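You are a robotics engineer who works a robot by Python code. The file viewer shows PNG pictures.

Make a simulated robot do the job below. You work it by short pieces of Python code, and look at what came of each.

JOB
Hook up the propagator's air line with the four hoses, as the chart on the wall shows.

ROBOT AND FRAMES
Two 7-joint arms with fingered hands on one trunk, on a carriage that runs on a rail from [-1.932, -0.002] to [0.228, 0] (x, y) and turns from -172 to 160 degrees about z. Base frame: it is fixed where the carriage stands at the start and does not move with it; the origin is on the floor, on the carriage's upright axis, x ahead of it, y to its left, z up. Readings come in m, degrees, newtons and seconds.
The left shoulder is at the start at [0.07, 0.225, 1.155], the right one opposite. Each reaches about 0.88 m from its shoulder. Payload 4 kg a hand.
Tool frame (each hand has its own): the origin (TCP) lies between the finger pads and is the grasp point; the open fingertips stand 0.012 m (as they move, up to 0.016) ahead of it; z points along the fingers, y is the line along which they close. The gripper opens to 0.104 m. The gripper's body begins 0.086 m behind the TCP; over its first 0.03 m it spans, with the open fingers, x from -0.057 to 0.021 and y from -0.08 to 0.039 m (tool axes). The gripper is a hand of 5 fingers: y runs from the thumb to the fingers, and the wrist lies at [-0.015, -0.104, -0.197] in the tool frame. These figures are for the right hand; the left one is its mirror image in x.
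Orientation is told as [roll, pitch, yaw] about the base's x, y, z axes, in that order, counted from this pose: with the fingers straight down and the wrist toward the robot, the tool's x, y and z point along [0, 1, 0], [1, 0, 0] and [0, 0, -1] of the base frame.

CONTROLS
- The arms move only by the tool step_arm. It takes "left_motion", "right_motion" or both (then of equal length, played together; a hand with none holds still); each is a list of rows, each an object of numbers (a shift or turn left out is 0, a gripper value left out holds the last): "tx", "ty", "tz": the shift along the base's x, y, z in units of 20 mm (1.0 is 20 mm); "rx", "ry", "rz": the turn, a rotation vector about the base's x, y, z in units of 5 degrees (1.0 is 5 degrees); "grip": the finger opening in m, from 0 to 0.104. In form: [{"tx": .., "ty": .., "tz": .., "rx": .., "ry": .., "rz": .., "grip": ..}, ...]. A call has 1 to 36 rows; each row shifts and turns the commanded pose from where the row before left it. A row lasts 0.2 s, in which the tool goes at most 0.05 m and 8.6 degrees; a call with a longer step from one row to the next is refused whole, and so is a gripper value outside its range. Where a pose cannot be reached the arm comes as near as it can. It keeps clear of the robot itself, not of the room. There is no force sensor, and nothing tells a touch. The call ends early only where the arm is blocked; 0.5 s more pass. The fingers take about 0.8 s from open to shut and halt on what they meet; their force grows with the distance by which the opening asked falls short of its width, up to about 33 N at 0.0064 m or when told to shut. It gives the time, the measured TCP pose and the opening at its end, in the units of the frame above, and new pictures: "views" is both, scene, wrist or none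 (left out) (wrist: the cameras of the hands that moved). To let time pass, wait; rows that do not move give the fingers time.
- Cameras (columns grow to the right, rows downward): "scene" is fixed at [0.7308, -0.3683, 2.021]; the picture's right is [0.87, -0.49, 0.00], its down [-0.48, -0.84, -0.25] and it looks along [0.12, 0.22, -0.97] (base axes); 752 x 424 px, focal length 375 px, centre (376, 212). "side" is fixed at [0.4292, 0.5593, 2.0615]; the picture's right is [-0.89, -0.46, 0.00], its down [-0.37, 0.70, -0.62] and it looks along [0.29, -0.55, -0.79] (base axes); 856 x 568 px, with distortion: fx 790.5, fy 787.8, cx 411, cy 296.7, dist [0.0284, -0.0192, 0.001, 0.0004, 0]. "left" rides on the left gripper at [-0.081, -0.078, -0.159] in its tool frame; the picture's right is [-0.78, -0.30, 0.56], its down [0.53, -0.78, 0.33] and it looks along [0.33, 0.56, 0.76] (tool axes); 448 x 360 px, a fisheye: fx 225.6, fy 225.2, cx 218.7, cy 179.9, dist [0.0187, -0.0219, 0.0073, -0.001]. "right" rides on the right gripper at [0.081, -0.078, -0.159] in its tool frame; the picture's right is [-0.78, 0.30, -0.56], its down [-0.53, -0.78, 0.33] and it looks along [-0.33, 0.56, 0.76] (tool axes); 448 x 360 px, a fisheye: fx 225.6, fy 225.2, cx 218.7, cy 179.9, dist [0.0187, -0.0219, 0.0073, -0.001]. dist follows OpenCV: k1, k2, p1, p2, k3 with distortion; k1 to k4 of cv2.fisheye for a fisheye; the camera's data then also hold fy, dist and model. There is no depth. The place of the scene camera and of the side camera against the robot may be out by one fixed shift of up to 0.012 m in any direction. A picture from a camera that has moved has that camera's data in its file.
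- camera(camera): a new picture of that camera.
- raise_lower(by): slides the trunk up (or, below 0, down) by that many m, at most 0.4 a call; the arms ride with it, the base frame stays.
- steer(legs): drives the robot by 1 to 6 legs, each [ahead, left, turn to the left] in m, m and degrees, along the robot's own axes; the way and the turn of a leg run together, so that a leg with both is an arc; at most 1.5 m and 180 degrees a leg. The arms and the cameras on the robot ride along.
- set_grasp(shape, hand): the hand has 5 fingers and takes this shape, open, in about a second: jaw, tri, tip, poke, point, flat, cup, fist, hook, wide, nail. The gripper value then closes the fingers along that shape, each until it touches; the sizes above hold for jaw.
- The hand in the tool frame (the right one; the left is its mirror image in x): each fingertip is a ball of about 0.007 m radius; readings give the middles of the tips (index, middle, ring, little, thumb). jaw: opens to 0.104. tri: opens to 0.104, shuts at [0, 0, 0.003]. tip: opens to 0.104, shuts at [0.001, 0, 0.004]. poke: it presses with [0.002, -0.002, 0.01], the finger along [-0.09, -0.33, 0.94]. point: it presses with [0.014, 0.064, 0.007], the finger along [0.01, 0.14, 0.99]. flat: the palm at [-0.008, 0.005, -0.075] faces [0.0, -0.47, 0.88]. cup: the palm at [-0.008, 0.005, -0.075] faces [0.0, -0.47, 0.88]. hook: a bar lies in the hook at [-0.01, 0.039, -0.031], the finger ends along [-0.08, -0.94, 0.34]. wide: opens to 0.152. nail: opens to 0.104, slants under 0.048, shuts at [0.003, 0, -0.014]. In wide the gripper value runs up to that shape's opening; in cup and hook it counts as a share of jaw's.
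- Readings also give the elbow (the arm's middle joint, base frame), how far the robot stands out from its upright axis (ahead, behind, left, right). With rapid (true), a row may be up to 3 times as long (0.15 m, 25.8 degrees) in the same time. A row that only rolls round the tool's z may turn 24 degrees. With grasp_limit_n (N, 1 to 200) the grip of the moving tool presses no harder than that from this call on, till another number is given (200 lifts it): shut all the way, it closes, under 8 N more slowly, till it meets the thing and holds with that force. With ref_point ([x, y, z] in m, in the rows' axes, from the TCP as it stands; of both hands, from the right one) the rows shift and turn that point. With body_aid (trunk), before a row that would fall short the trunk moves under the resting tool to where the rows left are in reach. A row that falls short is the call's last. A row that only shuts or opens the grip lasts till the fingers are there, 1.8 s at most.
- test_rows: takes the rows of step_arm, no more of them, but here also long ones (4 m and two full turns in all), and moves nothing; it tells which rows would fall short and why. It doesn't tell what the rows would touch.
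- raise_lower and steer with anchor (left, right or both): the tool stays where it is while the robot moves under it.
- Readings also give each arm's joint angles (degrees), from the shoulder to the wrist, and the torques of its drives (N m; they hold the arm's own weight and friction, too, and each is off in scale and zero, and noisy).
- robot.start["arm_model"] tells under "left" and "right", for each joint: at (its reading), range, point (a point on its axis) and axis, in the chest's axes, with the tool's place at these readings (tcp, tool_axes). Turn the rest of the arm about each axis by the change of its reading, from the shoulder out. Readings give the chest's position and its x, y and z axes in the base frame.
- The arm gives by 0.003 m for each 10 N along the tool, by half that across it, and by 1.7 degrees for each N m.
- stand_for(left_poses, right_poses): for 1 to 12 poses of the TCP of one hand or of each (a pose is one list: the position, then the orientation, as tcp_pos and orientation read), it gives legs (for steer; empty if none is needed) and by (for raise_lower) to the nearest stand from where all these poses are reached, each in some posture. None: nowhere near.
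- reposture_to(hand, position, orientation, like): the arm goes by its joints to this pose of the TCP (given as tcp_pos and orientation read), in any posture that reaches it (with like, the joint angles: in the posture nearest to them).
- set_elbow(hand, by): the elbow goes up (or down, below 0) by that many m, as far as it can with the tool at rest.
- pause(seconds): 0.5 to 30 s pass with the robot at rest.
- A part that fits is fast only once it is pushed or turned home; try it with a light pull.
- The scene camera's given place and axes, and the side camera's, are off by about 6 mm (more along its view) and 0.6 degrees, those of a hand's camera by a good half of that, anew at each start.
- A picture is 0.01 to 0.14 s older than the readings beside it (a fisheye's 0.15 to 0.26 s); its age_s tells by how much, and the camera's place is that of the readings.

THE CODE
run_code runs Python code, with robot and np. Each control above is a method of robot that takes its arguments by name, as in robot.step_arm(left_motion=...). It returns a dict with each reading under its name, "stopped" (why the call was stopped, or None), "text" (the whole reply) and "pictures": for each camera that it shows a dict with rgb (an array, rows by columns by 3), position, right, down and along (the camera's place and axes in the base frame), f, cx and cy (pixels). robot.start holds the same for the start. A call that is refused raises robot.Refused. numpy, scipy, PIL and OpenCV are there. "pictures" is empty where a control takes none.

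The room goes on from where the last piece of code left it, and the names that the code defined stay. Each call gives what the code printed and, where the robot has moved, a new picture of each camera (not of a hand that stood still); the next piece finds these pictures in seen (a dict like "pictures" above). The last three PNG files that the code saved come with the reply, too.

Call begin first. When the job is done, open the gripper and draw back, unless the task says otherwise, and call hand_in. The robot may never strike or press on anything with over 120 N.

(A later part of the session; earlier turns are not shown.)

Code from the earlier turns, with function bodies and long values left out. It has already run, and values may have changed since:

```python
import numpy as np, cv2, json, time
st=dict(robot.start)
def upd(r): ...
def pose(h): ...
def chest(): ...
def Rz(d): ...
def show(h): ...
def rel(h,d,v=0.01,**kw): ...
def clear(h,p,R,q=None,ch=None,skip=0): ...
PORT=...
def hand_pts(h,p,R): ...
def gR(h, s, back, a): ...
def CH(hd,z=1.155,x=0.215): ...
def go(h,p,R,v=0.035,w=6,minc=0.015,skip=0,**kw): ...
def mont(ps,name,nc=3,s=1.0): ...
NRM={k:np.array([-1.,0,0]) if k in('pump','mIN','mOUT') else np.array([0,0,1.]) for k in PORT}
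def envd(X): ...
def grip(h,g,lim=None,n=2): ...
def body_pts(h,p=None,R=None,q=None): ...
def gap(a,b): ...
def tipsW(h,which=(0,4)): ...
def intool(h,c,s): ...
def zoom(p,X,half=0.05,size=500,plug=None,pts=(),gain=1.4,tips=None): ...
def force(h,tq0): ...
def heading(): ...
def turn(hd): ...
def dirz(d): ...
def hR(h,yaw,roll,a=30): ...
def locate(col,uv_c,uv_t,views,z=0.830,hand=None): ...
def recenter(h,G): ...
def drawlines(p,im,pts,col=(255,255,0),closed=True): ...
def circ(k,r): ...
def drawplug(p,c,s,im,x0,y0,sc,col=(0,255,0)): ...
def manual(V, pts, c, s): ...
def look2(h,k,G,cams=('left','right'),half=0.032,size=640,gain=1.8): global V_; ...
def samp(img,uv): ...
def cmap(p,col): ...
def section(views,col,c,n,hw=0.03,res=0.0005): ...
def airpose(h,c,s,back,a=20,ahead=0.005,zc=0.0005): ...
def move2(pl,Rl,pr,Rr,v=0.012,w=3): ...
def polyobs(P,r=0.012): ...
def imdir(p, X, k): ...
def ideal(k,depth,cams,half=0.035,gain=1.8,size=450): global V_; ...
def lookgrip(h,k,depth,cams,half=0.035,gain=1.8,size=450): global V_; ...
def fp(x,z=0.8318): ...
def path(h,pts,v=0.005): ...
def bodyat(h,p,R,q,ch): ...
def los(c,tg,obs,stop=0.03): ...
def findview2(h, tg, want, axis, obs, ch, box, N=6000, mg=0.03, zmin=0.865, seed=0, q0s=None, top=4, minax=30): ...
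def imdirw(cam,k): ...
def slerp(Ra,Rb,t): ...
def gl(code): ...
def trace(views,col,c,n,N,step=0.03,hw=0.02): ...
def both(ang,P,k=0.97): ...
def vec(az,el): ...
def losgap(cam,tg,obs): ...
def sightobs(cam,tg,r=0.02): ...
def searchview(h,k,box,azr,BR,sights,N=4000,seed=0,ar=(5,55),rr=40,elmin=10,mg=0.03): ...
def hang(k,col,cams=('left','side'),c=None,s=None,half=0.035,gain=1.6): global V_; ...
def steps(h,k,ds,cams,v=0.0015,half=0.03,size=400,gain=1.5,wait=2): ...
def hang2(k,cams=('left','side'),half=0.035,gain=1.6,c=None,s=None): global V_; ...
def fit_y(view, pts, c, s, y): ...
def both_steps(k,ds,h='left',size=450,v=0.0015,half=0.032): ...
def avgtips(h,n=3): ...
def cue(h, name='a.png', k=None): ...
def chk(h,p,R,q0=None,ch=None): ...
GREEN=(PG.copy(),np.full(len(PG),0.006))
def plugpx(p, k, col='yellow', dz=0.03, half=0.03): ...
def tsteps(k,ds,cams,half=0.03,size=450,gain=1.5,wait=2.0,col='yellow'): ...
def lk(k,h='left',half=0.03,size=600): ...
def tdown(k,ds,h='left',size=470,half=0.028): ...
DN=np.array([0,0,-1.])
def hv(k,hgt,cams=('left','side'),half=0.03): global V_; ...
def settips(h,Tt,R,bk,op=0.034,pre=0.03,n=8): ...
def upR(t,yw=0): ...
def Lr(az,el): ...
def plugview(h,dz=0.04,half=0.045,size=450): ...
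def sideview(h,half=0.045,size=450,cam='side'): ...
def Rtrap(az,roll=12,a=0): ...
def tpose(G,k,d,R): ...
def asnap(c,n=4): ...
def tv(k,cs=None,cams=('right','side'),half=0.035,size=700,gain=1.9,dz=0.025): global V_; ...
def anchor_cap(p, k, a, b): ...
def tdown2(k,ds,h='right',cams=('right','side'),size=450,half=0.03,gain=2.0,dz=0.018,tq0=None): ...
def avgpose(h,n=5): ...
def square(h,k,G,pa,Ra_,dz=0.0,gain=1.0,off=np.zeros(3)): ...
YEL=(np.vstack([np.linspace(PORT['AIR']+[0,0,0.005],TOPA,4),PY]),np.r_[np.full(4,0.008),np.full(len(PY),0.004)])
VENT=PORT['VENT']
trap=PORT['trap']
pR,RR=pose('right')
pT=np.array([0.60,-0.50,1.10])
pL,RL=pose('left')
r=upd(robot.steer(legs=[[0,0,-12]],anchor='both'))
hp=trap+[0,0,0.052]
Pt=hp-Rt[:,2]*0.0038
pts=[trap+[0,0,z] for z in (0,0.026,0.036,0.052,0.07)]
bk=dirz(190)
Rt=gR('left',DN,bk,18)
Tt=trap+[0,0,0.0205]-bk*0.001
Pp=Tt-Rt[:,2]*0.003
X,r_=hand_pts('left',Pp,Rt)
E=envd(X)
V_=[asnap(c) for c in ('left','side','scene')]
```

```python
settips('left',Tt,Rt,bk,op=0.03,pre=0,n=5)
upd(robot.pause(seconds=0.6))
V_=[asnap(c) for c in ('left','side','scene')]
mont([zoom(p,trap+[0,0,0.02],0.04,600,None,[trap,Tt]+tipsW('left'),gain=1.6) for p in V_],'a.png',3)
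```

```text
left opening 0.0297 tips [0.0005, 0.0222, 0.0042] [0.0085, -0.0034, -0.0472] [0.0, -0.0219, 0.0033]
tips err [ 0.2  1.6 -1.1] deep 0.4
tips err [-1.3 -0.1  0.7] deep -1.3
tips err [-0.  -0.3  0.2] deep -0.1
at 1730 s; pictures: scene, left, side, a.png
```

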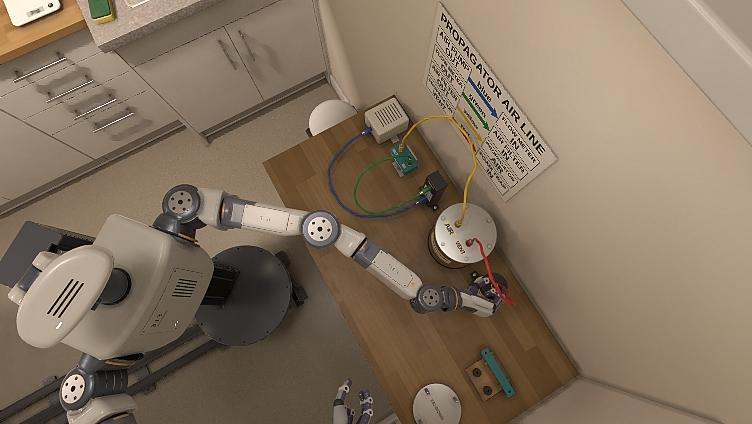

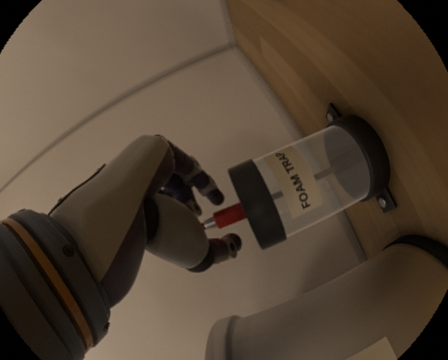

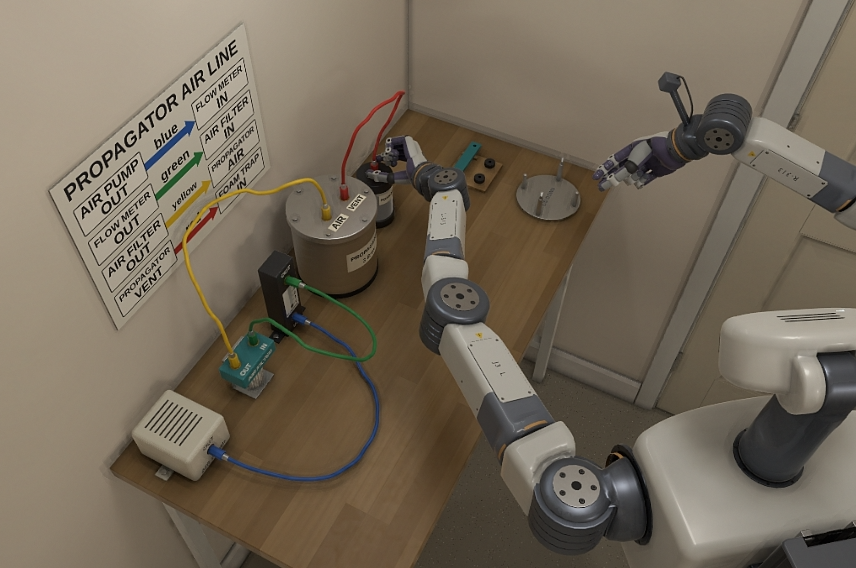

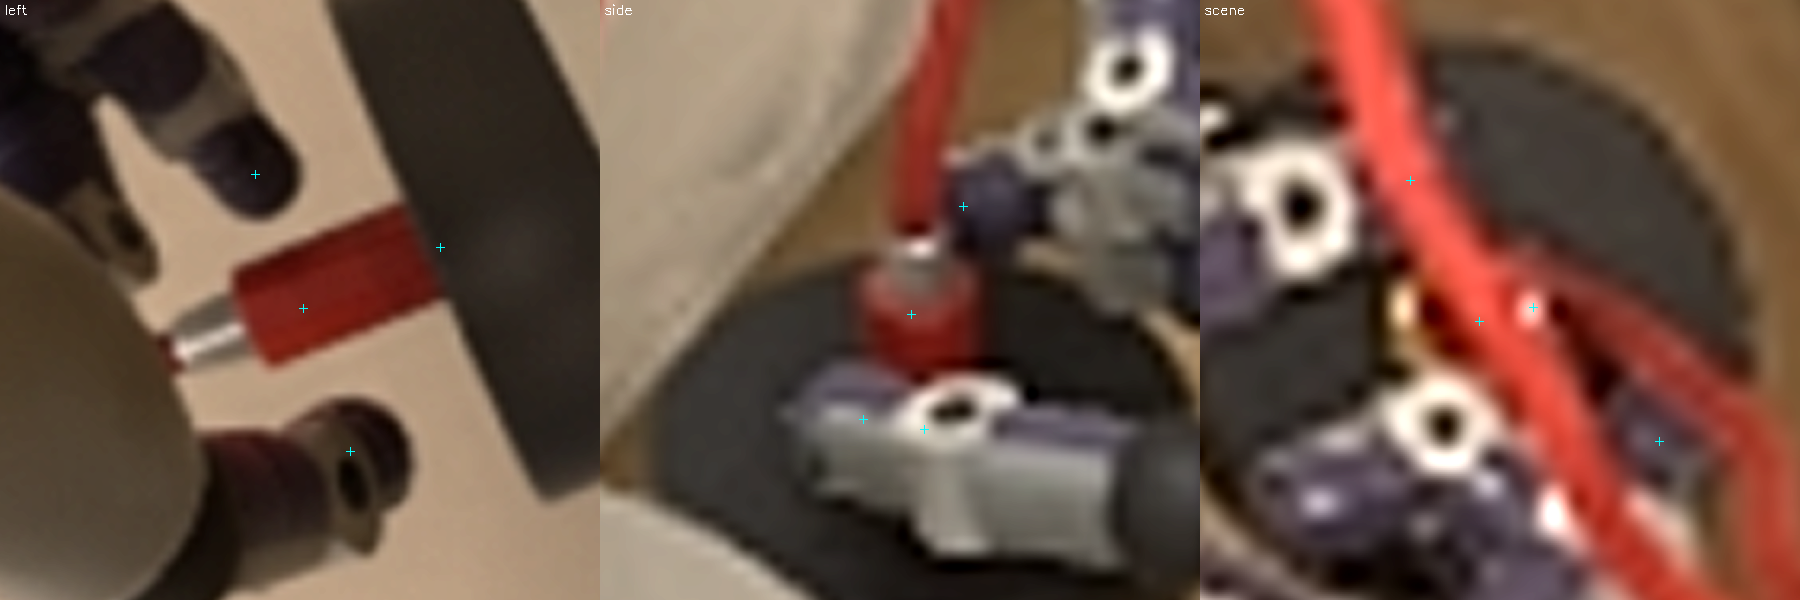

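```python
rel('left',-bk*0.0007,v=0.001); upd(robot.pause(seconds=0.6))
tqL=np.array(st['left_joint torques'])
grip('left',0.02,lim=10,n=2); grip('left',0.0,lim=10,n=5); print(force('left',tqL))
grip('left',0.0,lim=20,n=4); print(force('left',tqL))
upd(robot.pause(seconds=0.6))
V_=[asnap(c) for c in ('left','side')]; V0t=V_[0]
mont([zoom(p,trap+[0,0,0.02],0.04,600,None,[trap,Tt]+tipsW('left'),gain=1.6) for p in V_],'a.png',3)
```

```text
left opening 0.019 tips [0.0006, 0.0173, 0.0041] [0.0085, -0.0034, -0.0472] [-0.0002, -0.0192, 0.0034]
left opening 0.0076 tips [-0.001, 0.0122, 0.004] [0.0077, -0.0032, -0.0584] [0.0004, -0.0116, 0.0027]
[-1.1967  0.401  -0.0838]
left opening 0.0076 tips [-0.0003, 0.0109, 0.0043] [0.0084, -0.0025, -0.0589] [0.0001, -0.0104, 0.0032]
[-2.414  -0.0007 -0.9245]
at 1737 s; pictures: scene, left, side, a.png
```

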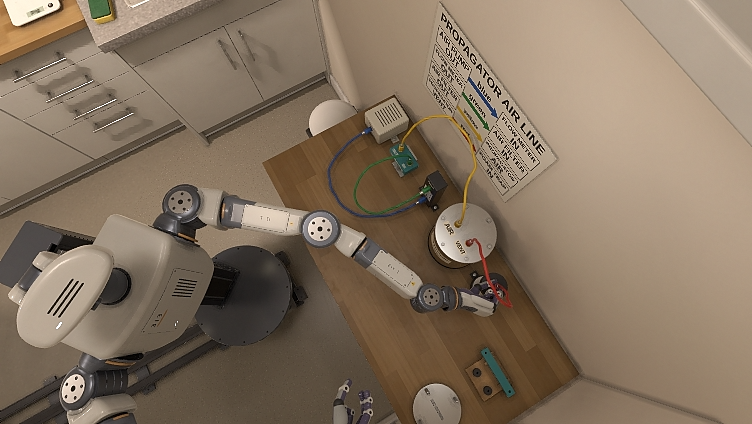

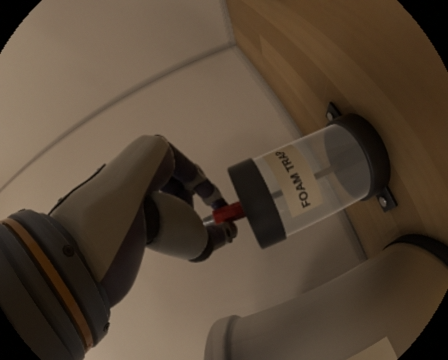

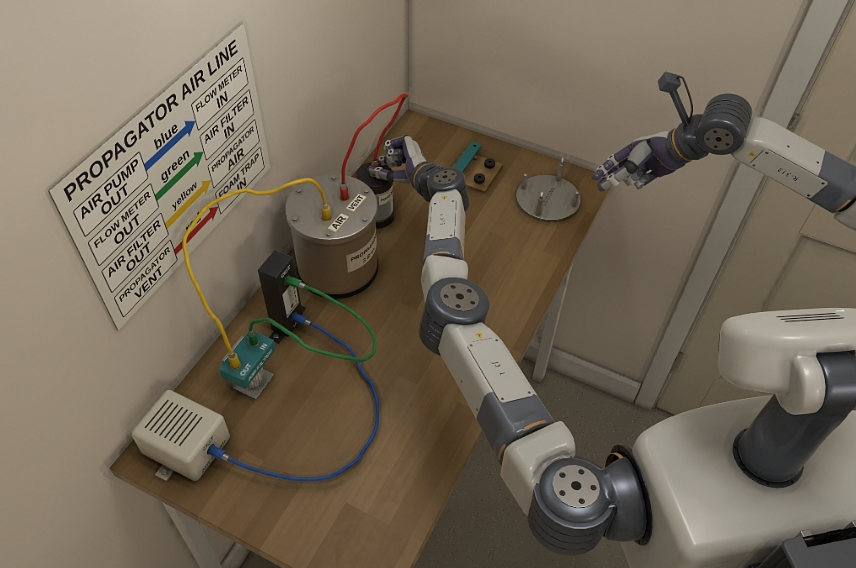

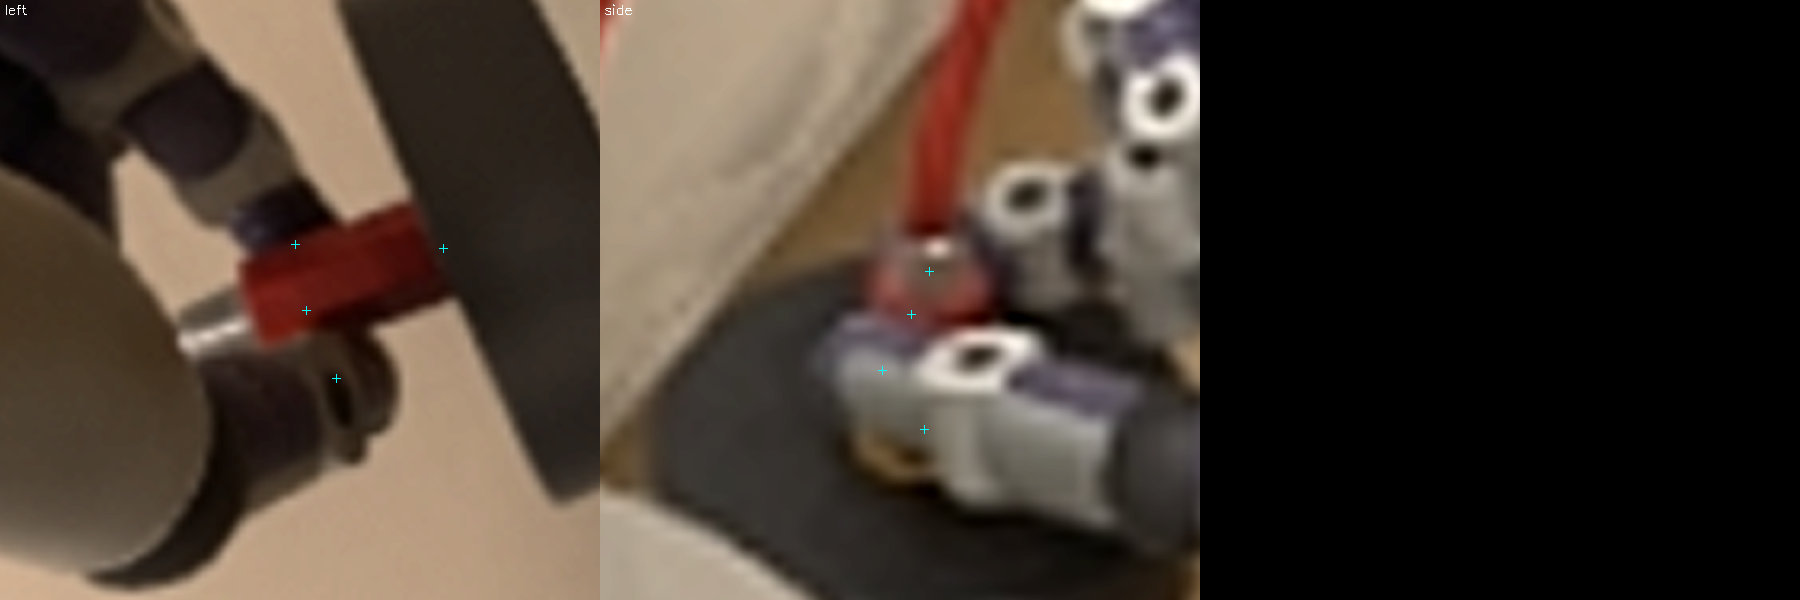

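```python
grip('left',0.022,lim=10,n=4)
rel('left',bk*0.003+[0,-0.0005,0],v=0.001); upd(robot.pause(seconds=0.6))
pA=asnap('left'); tqL=np.array(st['left_joint torques'])
grip('left',0.0,lim=10,n=5); print(force('left',tqL))
grip('left',0.0,lim=18,n=4); print(force('left',tqL))
upd(robot.pause(seconds=0.6))
V_=[pA]+[asnap(c) for c in ('left','side')]; V0t=V_[1]
mont([zoom(p,trap+[0,0,0.02],0.04,600,None,[trap,Tt]+tipsW('left'),gain=1.6) for p in V_],'a.png',3)
```

```text
left opening 0.0226 tips [0.0, 0.0177, 0.0045] [0.0095, -0.0037, -0.0468] [0.0, -0.0193, 0.0032]
left opening 0.0101 tips [-0.0006, 0.0112, 0.0042] [0.0092, -0.0026, -0.057] [-0.0001, -0.0125, 0.0035]
[-2.2559  0.7076 -1.075 ]
left opening 0.0096 tips [-0.0006, 0.0112, 0.0042] [0.0099, -0.0021, -0.058] [-0.0002, -0.0123, 0.0016]
[-2.7405  0.3289 -0.9646]
at 1744 s; pictures: scene, side, a.png
```

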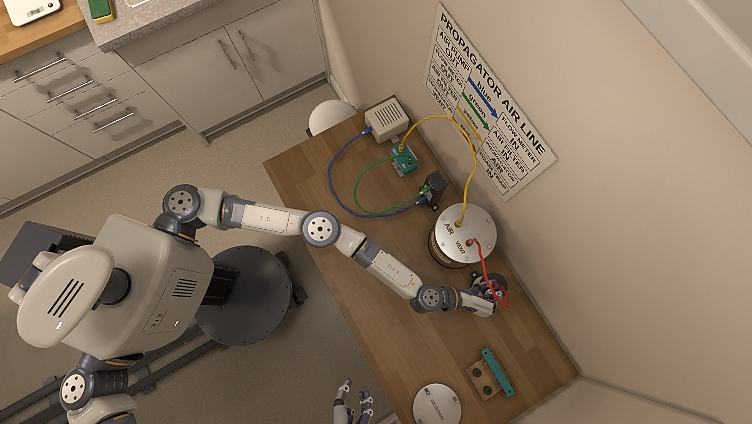

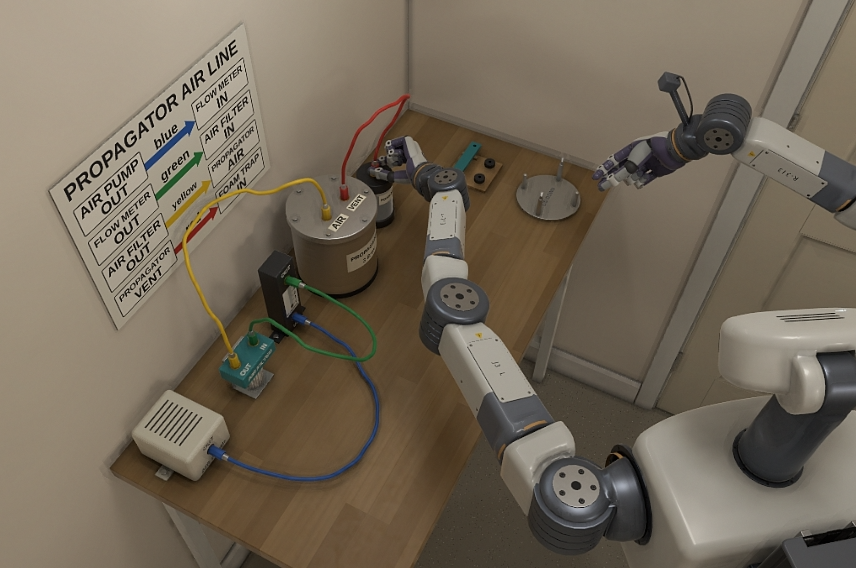

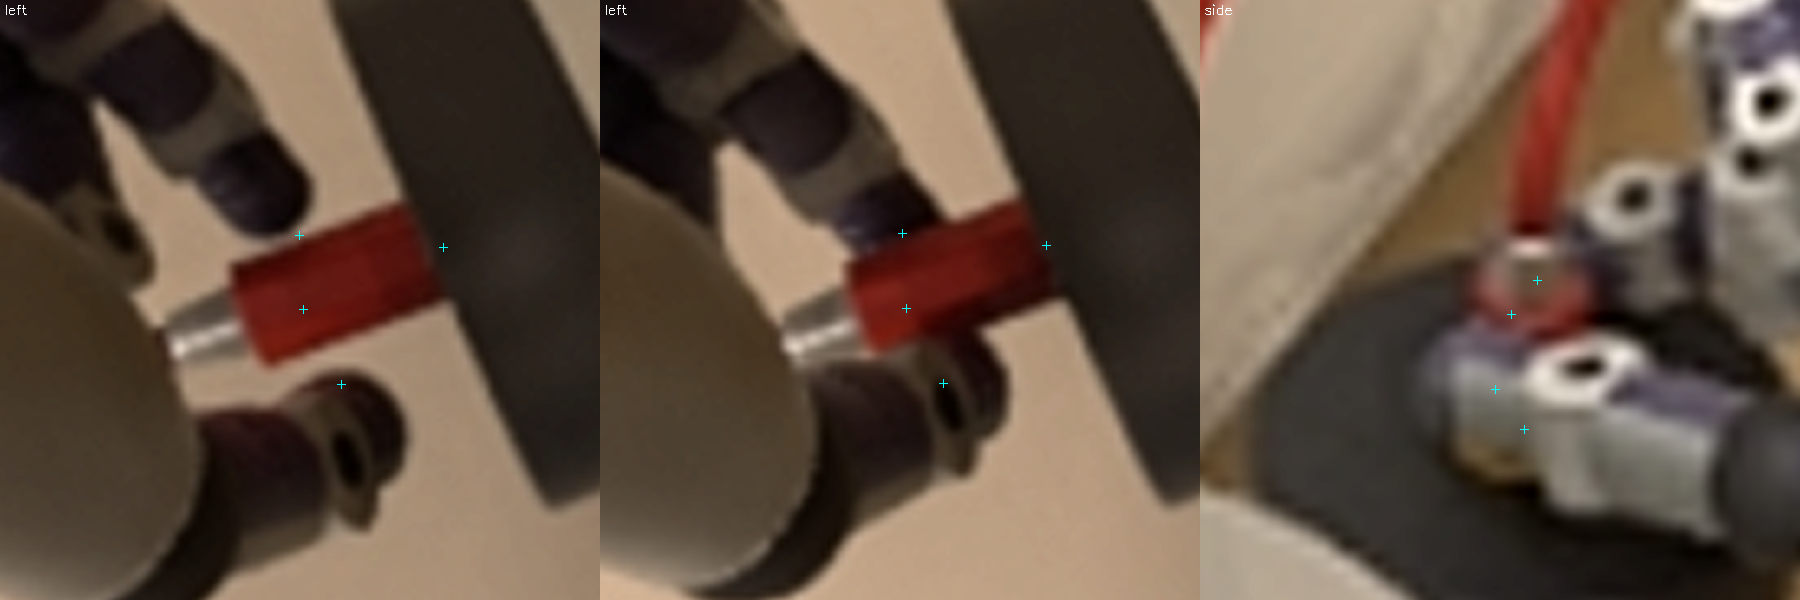

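```python
Gs=intool('left',trap+[0,0,0.013],DN)
tdown2('trap',[[0.0012,0.0002,0],[0.001,0.0002,0],-0.003,-0.003],h='left',cams=('left','side'),size=450,half=0.03,gain=1.7,dz=0.018,tq0=tqL)
```

```text
[0.0012, 0.0002, 0] F [-1.8 -0.8 -0.5] open 0.0095 nominal tip [  1.8  -1.9 -11.4]
[0.001, 0.0002, 0] F [-0.5 -0.2 -0.3] open 0.0095 nominal tip [  2.   -2.1 -11.3]
-0.003 F [-1.  -0.5 -4.4] open 0.0095 nominal tip [  0.2  -2.  -11.9]
-0.003 F [-2.3  1.2 -6.9] open 0.0092 nominal tip [  0.3  -1.7 -12.4]
at 1749 s; pictures: scene, right, side, a.png
```

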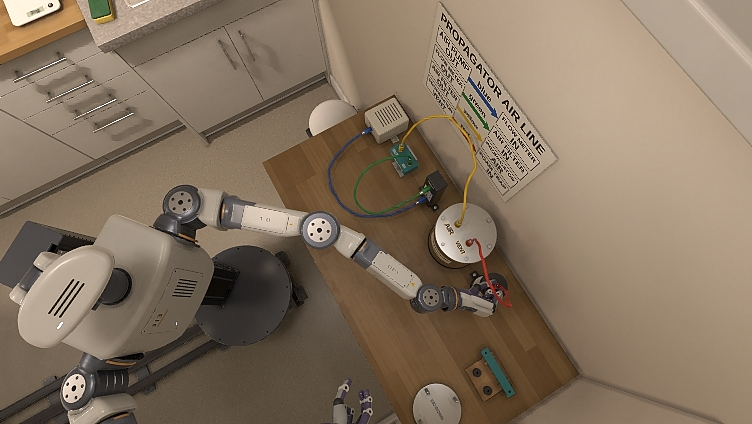

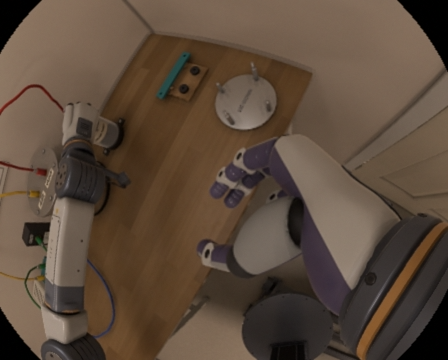

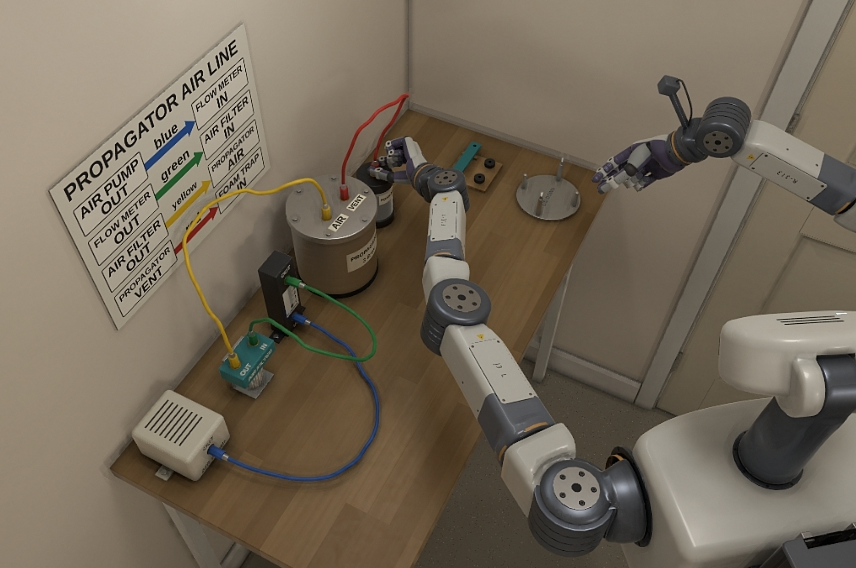

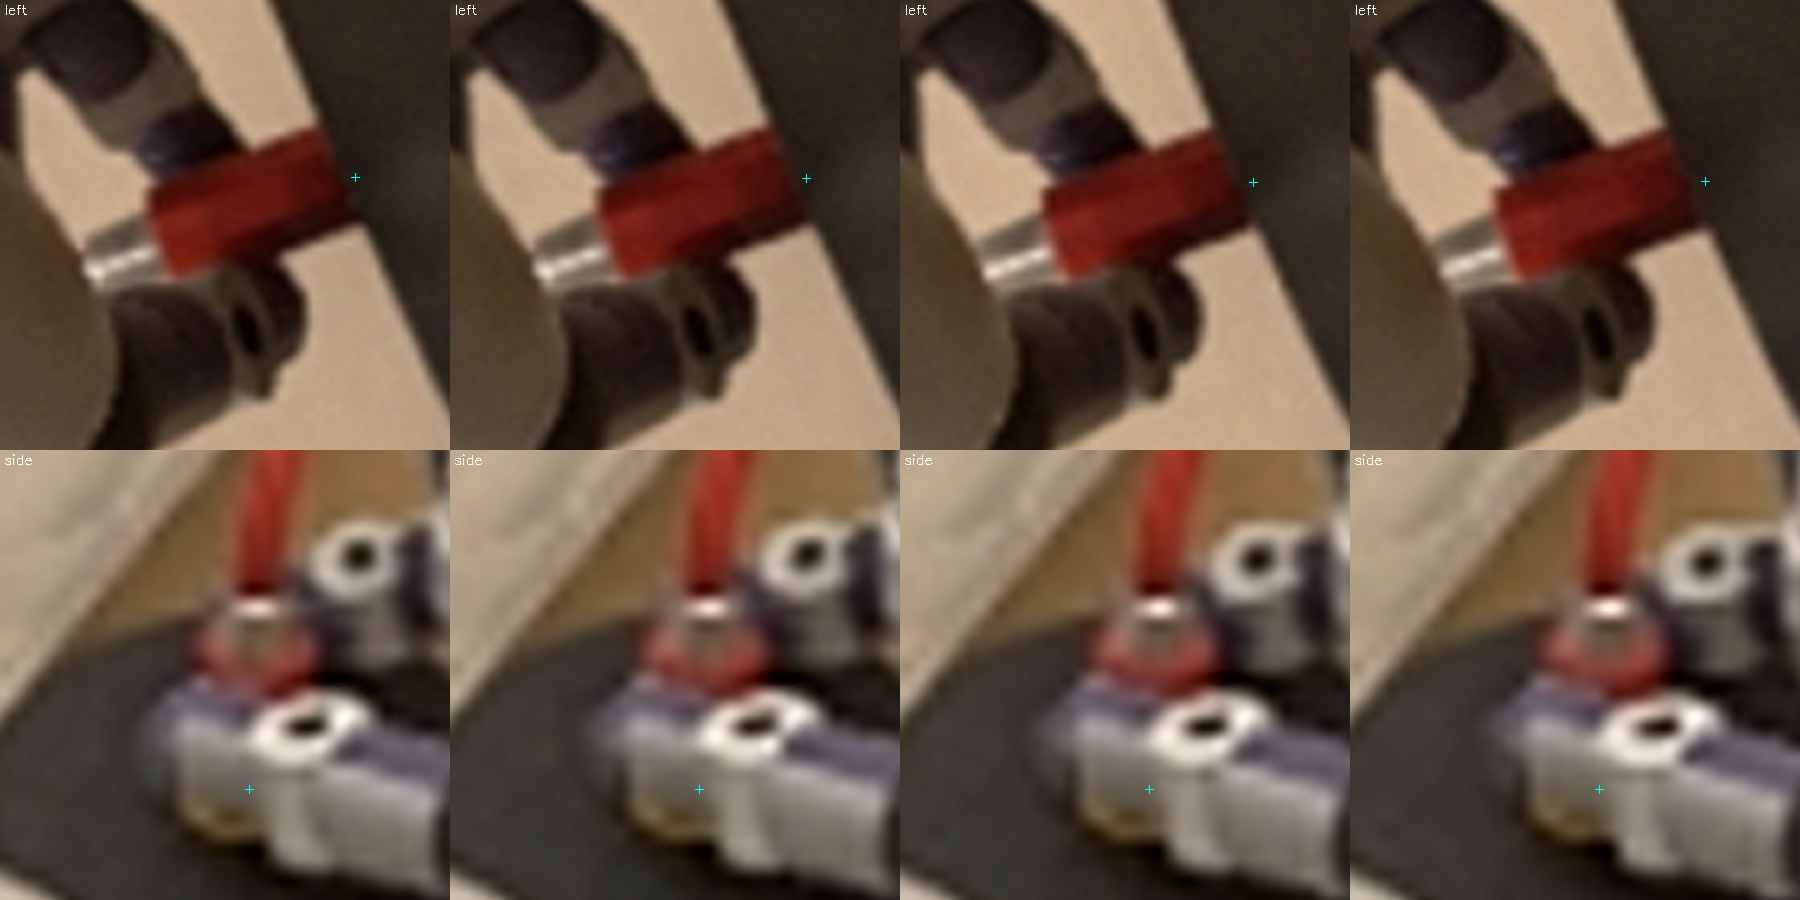

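```python
tdown2('trap',[[0.0015,0,0],-0.003,-0.003,[0.001,0,0],-0.003],h='left',cams=('left','side'),size=360,half=0.03,gain=1.7,dz=0.018,tq0=tqL)
```

```text
[0.0015, 0, 0] F [-0.8 -0.2 -7.7] open 0.0089 nominal tip [  0.6  -1.9 -12.4]
-0.003 F [ -1.7   0.  -10.5] open 0.0088 nominal tip [  1.9  -1.7 -13.3]
-0.003 F [ -2.5  -0.6 -12. ] open 0.0088 nominal tip [  2.5  -0.6 -16.8]
[0.001, 0, 0] F [ -2.4  -0.2 -10.6] open 0.0087 nominal tip [  2.7   0.3 -14.9]
-0.003 F [ -4.6  -0.1 -10.7] open 0.0084 nominal tip [  5.    0.5 -18.1]
at 1755 s; pictures: scene, right, left, side, a.png
```

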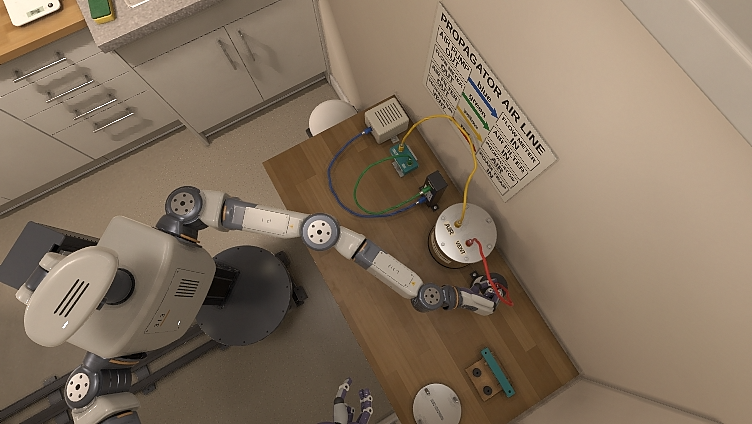

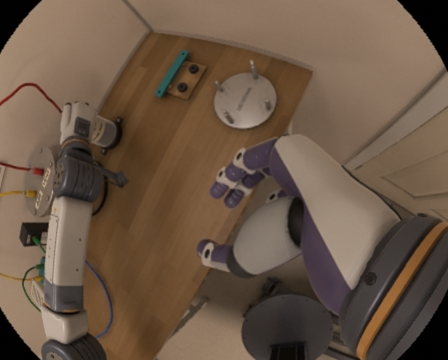

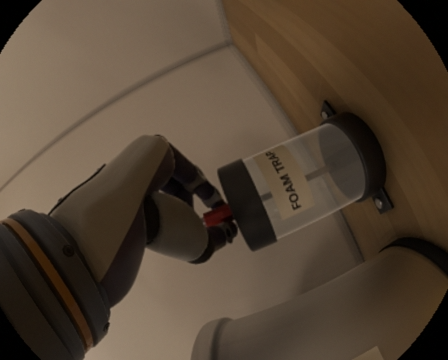

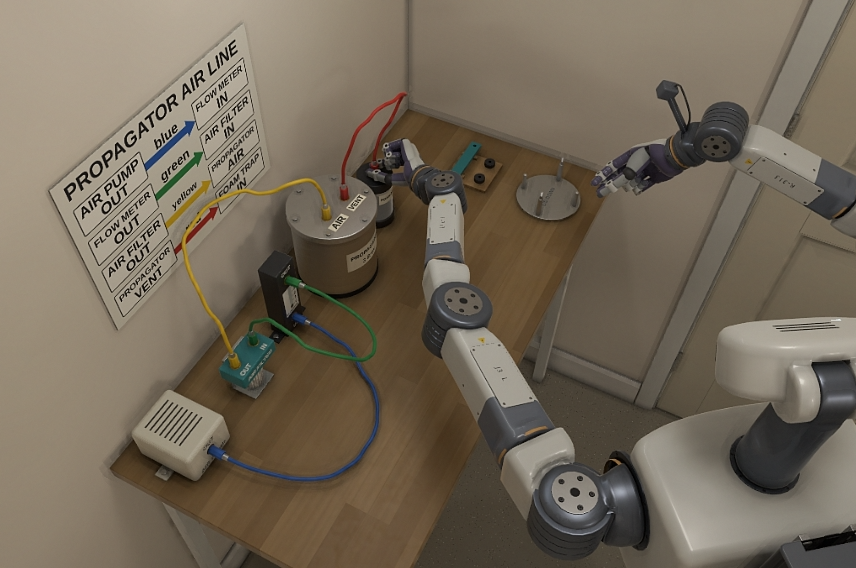

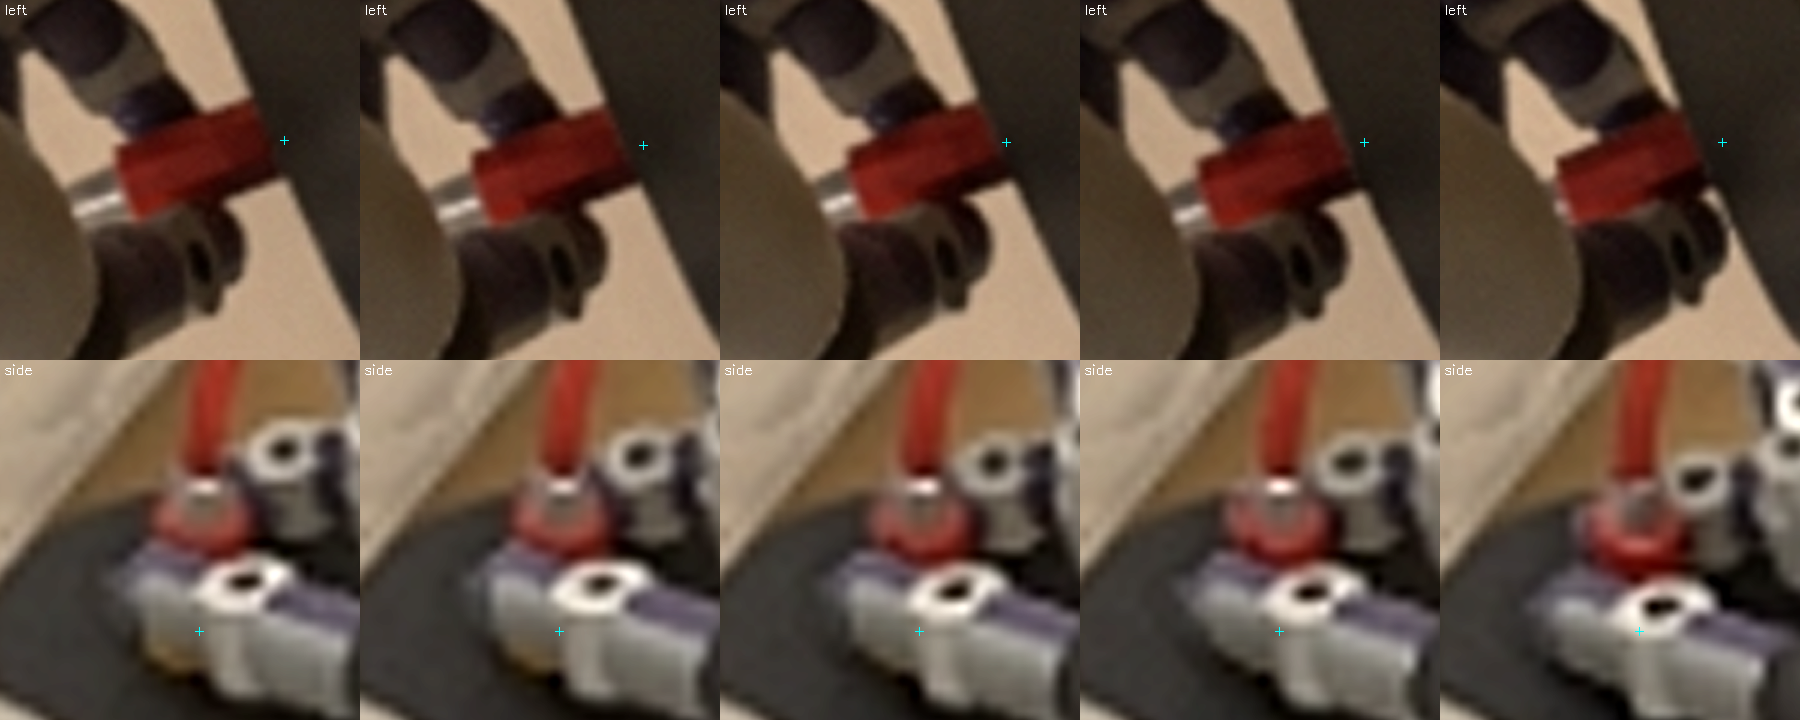

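```python
upd(robot.raise_lower(by=0.004))
grip('left',0.016,lim=10,n=1); grip('left',0.028,n=3); print(force('left',tqL))
upd(robot.raise_lower(by=0.012))
rel('left',bk*0.03+[0,0,0.002],v=0.006)
upd(robot.pause(seconds=0.8))
pl=asnap('left',6); print(pl['position']); pd=asnap('side',6)
mont([zoom(pl,trap+[0,0,0.012],0.03,600,None,[],gain=1.8),zoom(pd,trap+[0,0,0.012],0.03,600,None,[],gain=1.8),zoom(pd,VENT+[0,0,0.012],0.03,600,None,[],gain=1.4)],'a.png',3)
```

```text
left opening 0.0156 tips [-0.0011, 0.0134, 0.0029] [0.0099, -0.0021, -0.058] [-0.0017, -0.0162, 0.0018]
left opening 0.0279 tips [0.0003, 0.0212, 0.0037] [0.0089, -0.0044, -0.047] [-0.0007, -0.0215, 0.0028]
[ 1.0883 -0.3768 -0.3016]
[ 0.8381 -0.4369  0.9409]
at 1762 s; pictures: scene, right, left, side, a.png
```

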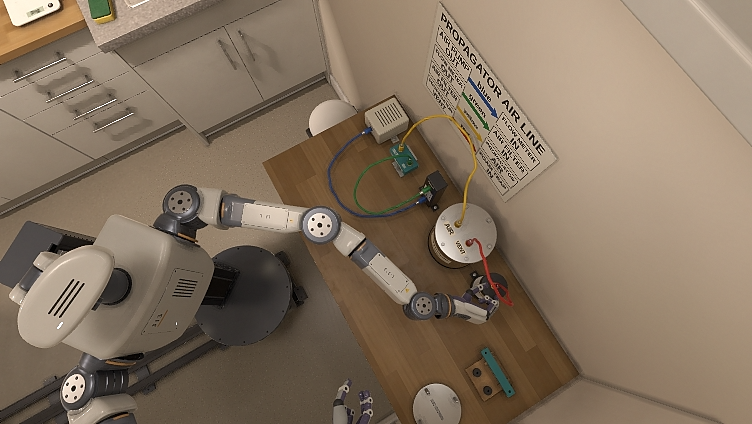

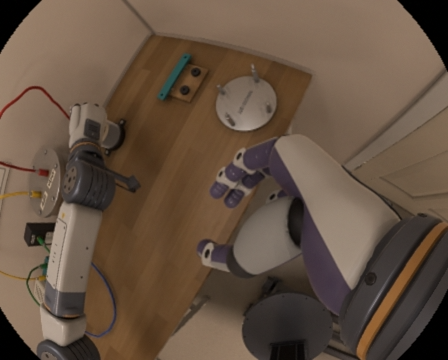

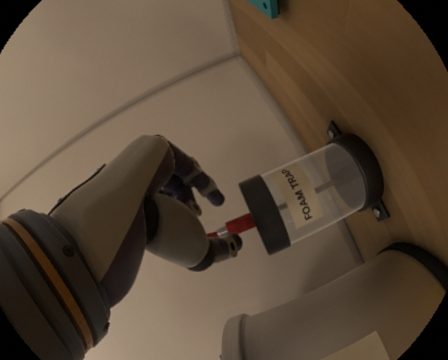

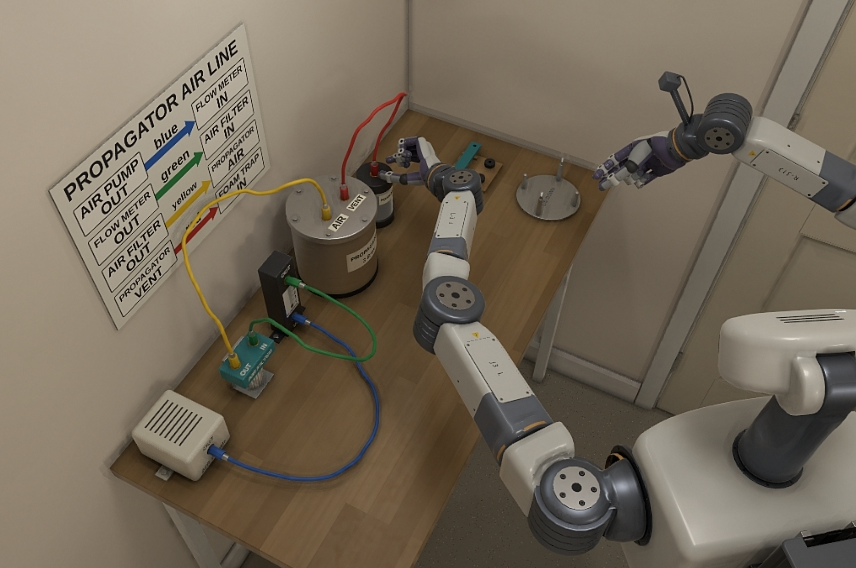

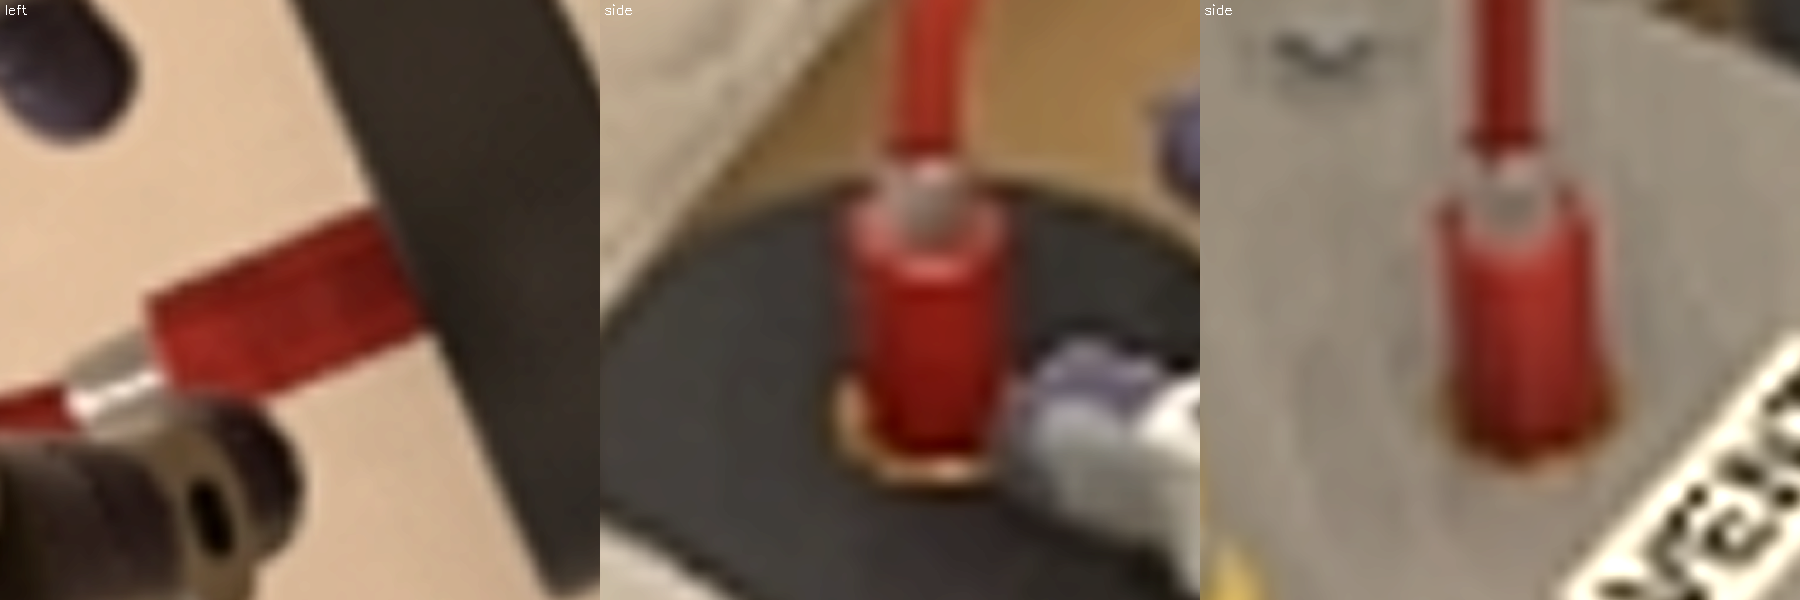

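```python
rel('left',bk*0.025+[0,0,0.0],v=0.008)
ims=[]
for d in (0.003,0.003,0.004):
    upd(robot.raise_lower(by=d)); upd(robot.pause(seconds=0.6))
    pl=asnap('left',6); print(pl['position']); ims.append(zoom(pl,trap+[0,0,0.012],0.03,600,None,[],gain=1.8))
mont(ims,'a.png',3)
```

```text
[ 0.8101 -0.4421  0.9428]
[ 0.8094 -0.442   0.9456]
[ 0.8096 -0.4417  0.9511]
at 1768 s; pictures: scene, right, left, side, a.png
```

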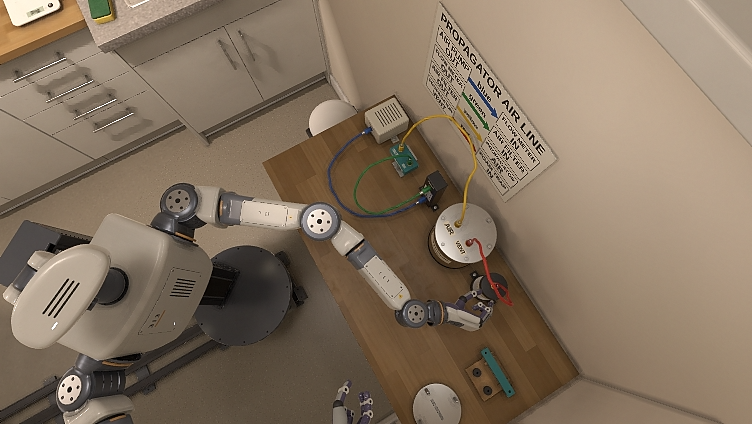

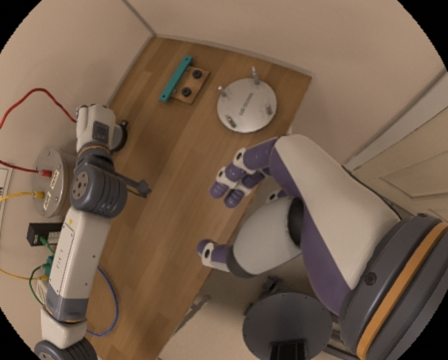

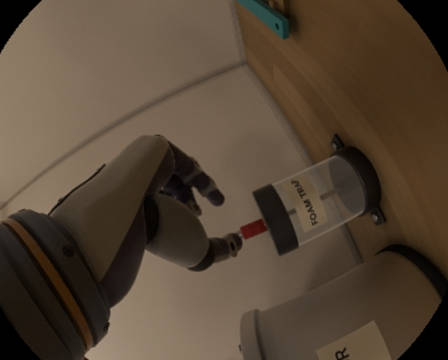

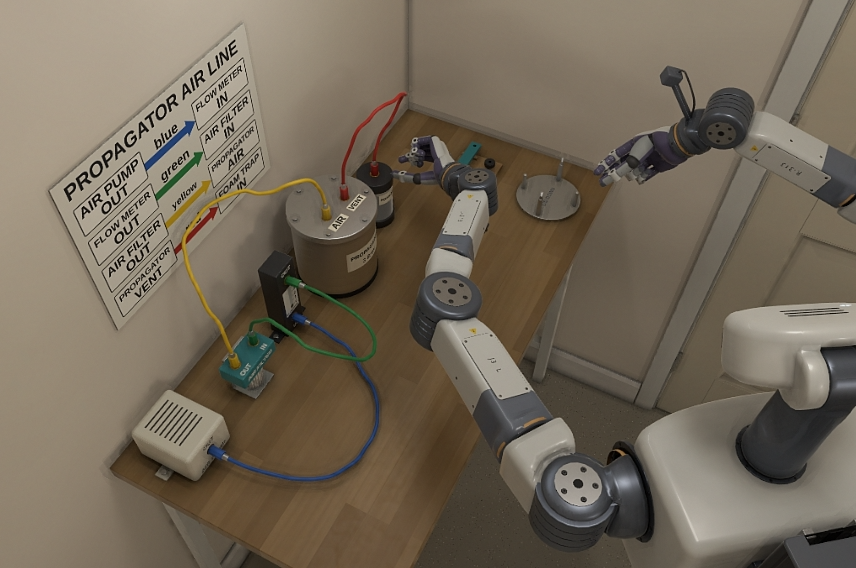

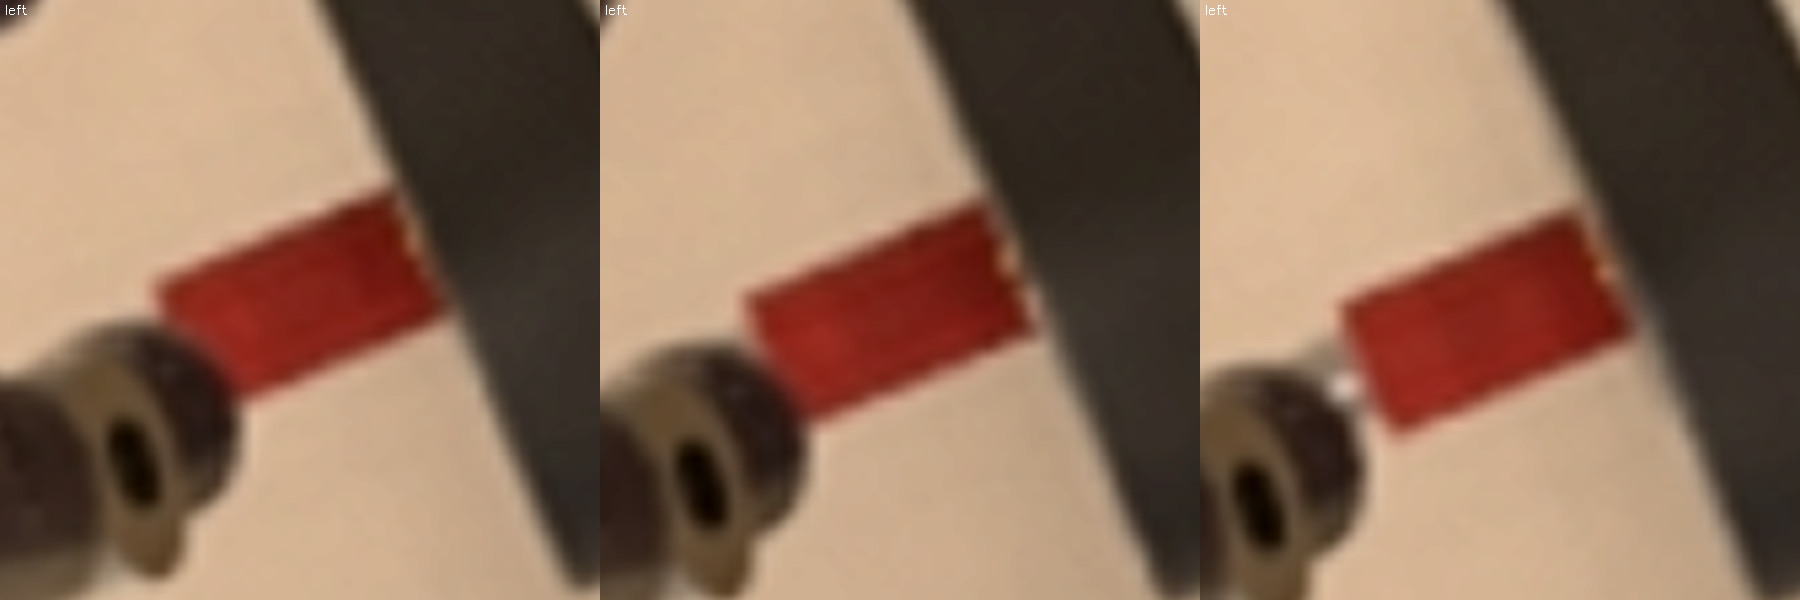

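```python
pL,RL=pose('left')
go('left',pL+bk*0.05+[0,0,0.04],RL,v=0.02)
Rv=gR('left',DN,dirz(150),15); pv=np.array([0.80,-0.38,1.13])
chk('left',pv,Rv)
go('left',pv,Rv,v=0.03)
pL,RL=pose('left'); pR,RR=pose('right'); c0=np.array([0.224,0,0])
for d in (10,20,30,40,50):
    ch=CH(heading()+d,chest()[0][2],0.224)
    a=c0+Rz(d)@(pL-c0); b=c0+Rz(d)@(pR-c0)
    BL=bodyat('left',a,Rz(d)@RL,st['left_joint angles'],ch)
    print(d,np.round(a,3),clear('left',a,Rz(d)@RL,np.array(st['left_joint angles']),ch),round(gap(BL,YEL),3),round(gap(BL,GREEN),3),np.round(b,3),clear('right',b,Rz(d)@RR,np.array(st['right_joint angles']),ch))
print({k:np.round(v,4) for k,v in PORT.items()}, NRM)
```

```text
left [ 0.948  -0.4967  1.0165] [71.8, 0.3, -79.9] open 0.0279 q [93.3, 19.1, -100.8, 56.9, 21.2, -59.2, 9.8] elb [0.7212, -0.1092, 1.1232] chest [0.2236, 0.0004, 1.1098]
   err mm [1.4 1.6 0.1] deg [0. 0. 0.]
left [ 0.8  -0.38  1.13] e 0.0 marg 28 q [ 99.  57. -86. 116.  35. -47. -15.] clear (0.2, 'prop', 16) gap 0.152
left [ 0.7994 -0.383   1.1281] [75.5, -0.2, -120.2] open 0.0279 q [110.6, 56.7, -100.1, 115.4, 32.2, -42.8, -6.3] elb [0.7741, 0.1087, 1.1792] chest [0.2233, -0.0013, 1.1104]
   err mm [-0.6 -3.  -1.9] deg [-0.42 -0.33 -0.2 ]
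10 [ 0.857 -0.277  1.128] (0.155, 'prop', 1) 0.169 0.149 [ 0.682 -0.424  1.113] (0.235, 'rwall', 'arm')
20 [ 0.896 -0.163  1.128] (0.163, 'prop', 0) 0.159 0.123 [ 0.749 -0.338  1.113] (0.221, 'prop', 0)
30 [ 0.914 -0.044  1.128] (0.175, 'meter', 0) 0.201 0.098 [ 0.799 -0.241  1.113] (0.172, 'prop', 3)
40 [0.911 0.076 1.128] (0.225, 'wall', 0) 0.288 0.116 [ 0.833 -0.138  1.113] (0.169, 'prop', 3)
50 [0.887 0.195 1.128] (0.234, 'table', 14) 0.385 0.186 [ 0.847 -0.03   1.113] (0.186, 'meter', 3)
{'pump': array([1.0098, 0.1563, 0.8604]), 'fOUT': array([1.044 , 0.0236, 0.9124]), 'fIN': array([ 1.0442, -0.0303,  0.9123]), 'mIN': array([ 1.041 , -0.1437,  0.8567]), 'mOUT': array([ 1.0408, -0.1436,  0.9652]), 'AIR': array([ 1.0391, -0.2807,  0.9999]), 'VENT': array([ 1.0366, -0.3408,  0.9997]), 'trap': array([ 1.052 , -0.4785,  0.9415])} {'pump': array([-1.,  0.,  0.]), 'fOUT': array([0., 0., 1.]), 'fIN': array([0., 0., 1.]), 'mIN': array([-1.,  0.,  0.]), 'mOUT': array([-1.,  0.,  0.]), 'AIR': array([0., 0., 1.]), 'VENT': array([0., 0., 1.]), 'trap': array([0., 0., 1.])}
at 1771 s; pictures: scene, left, side
```

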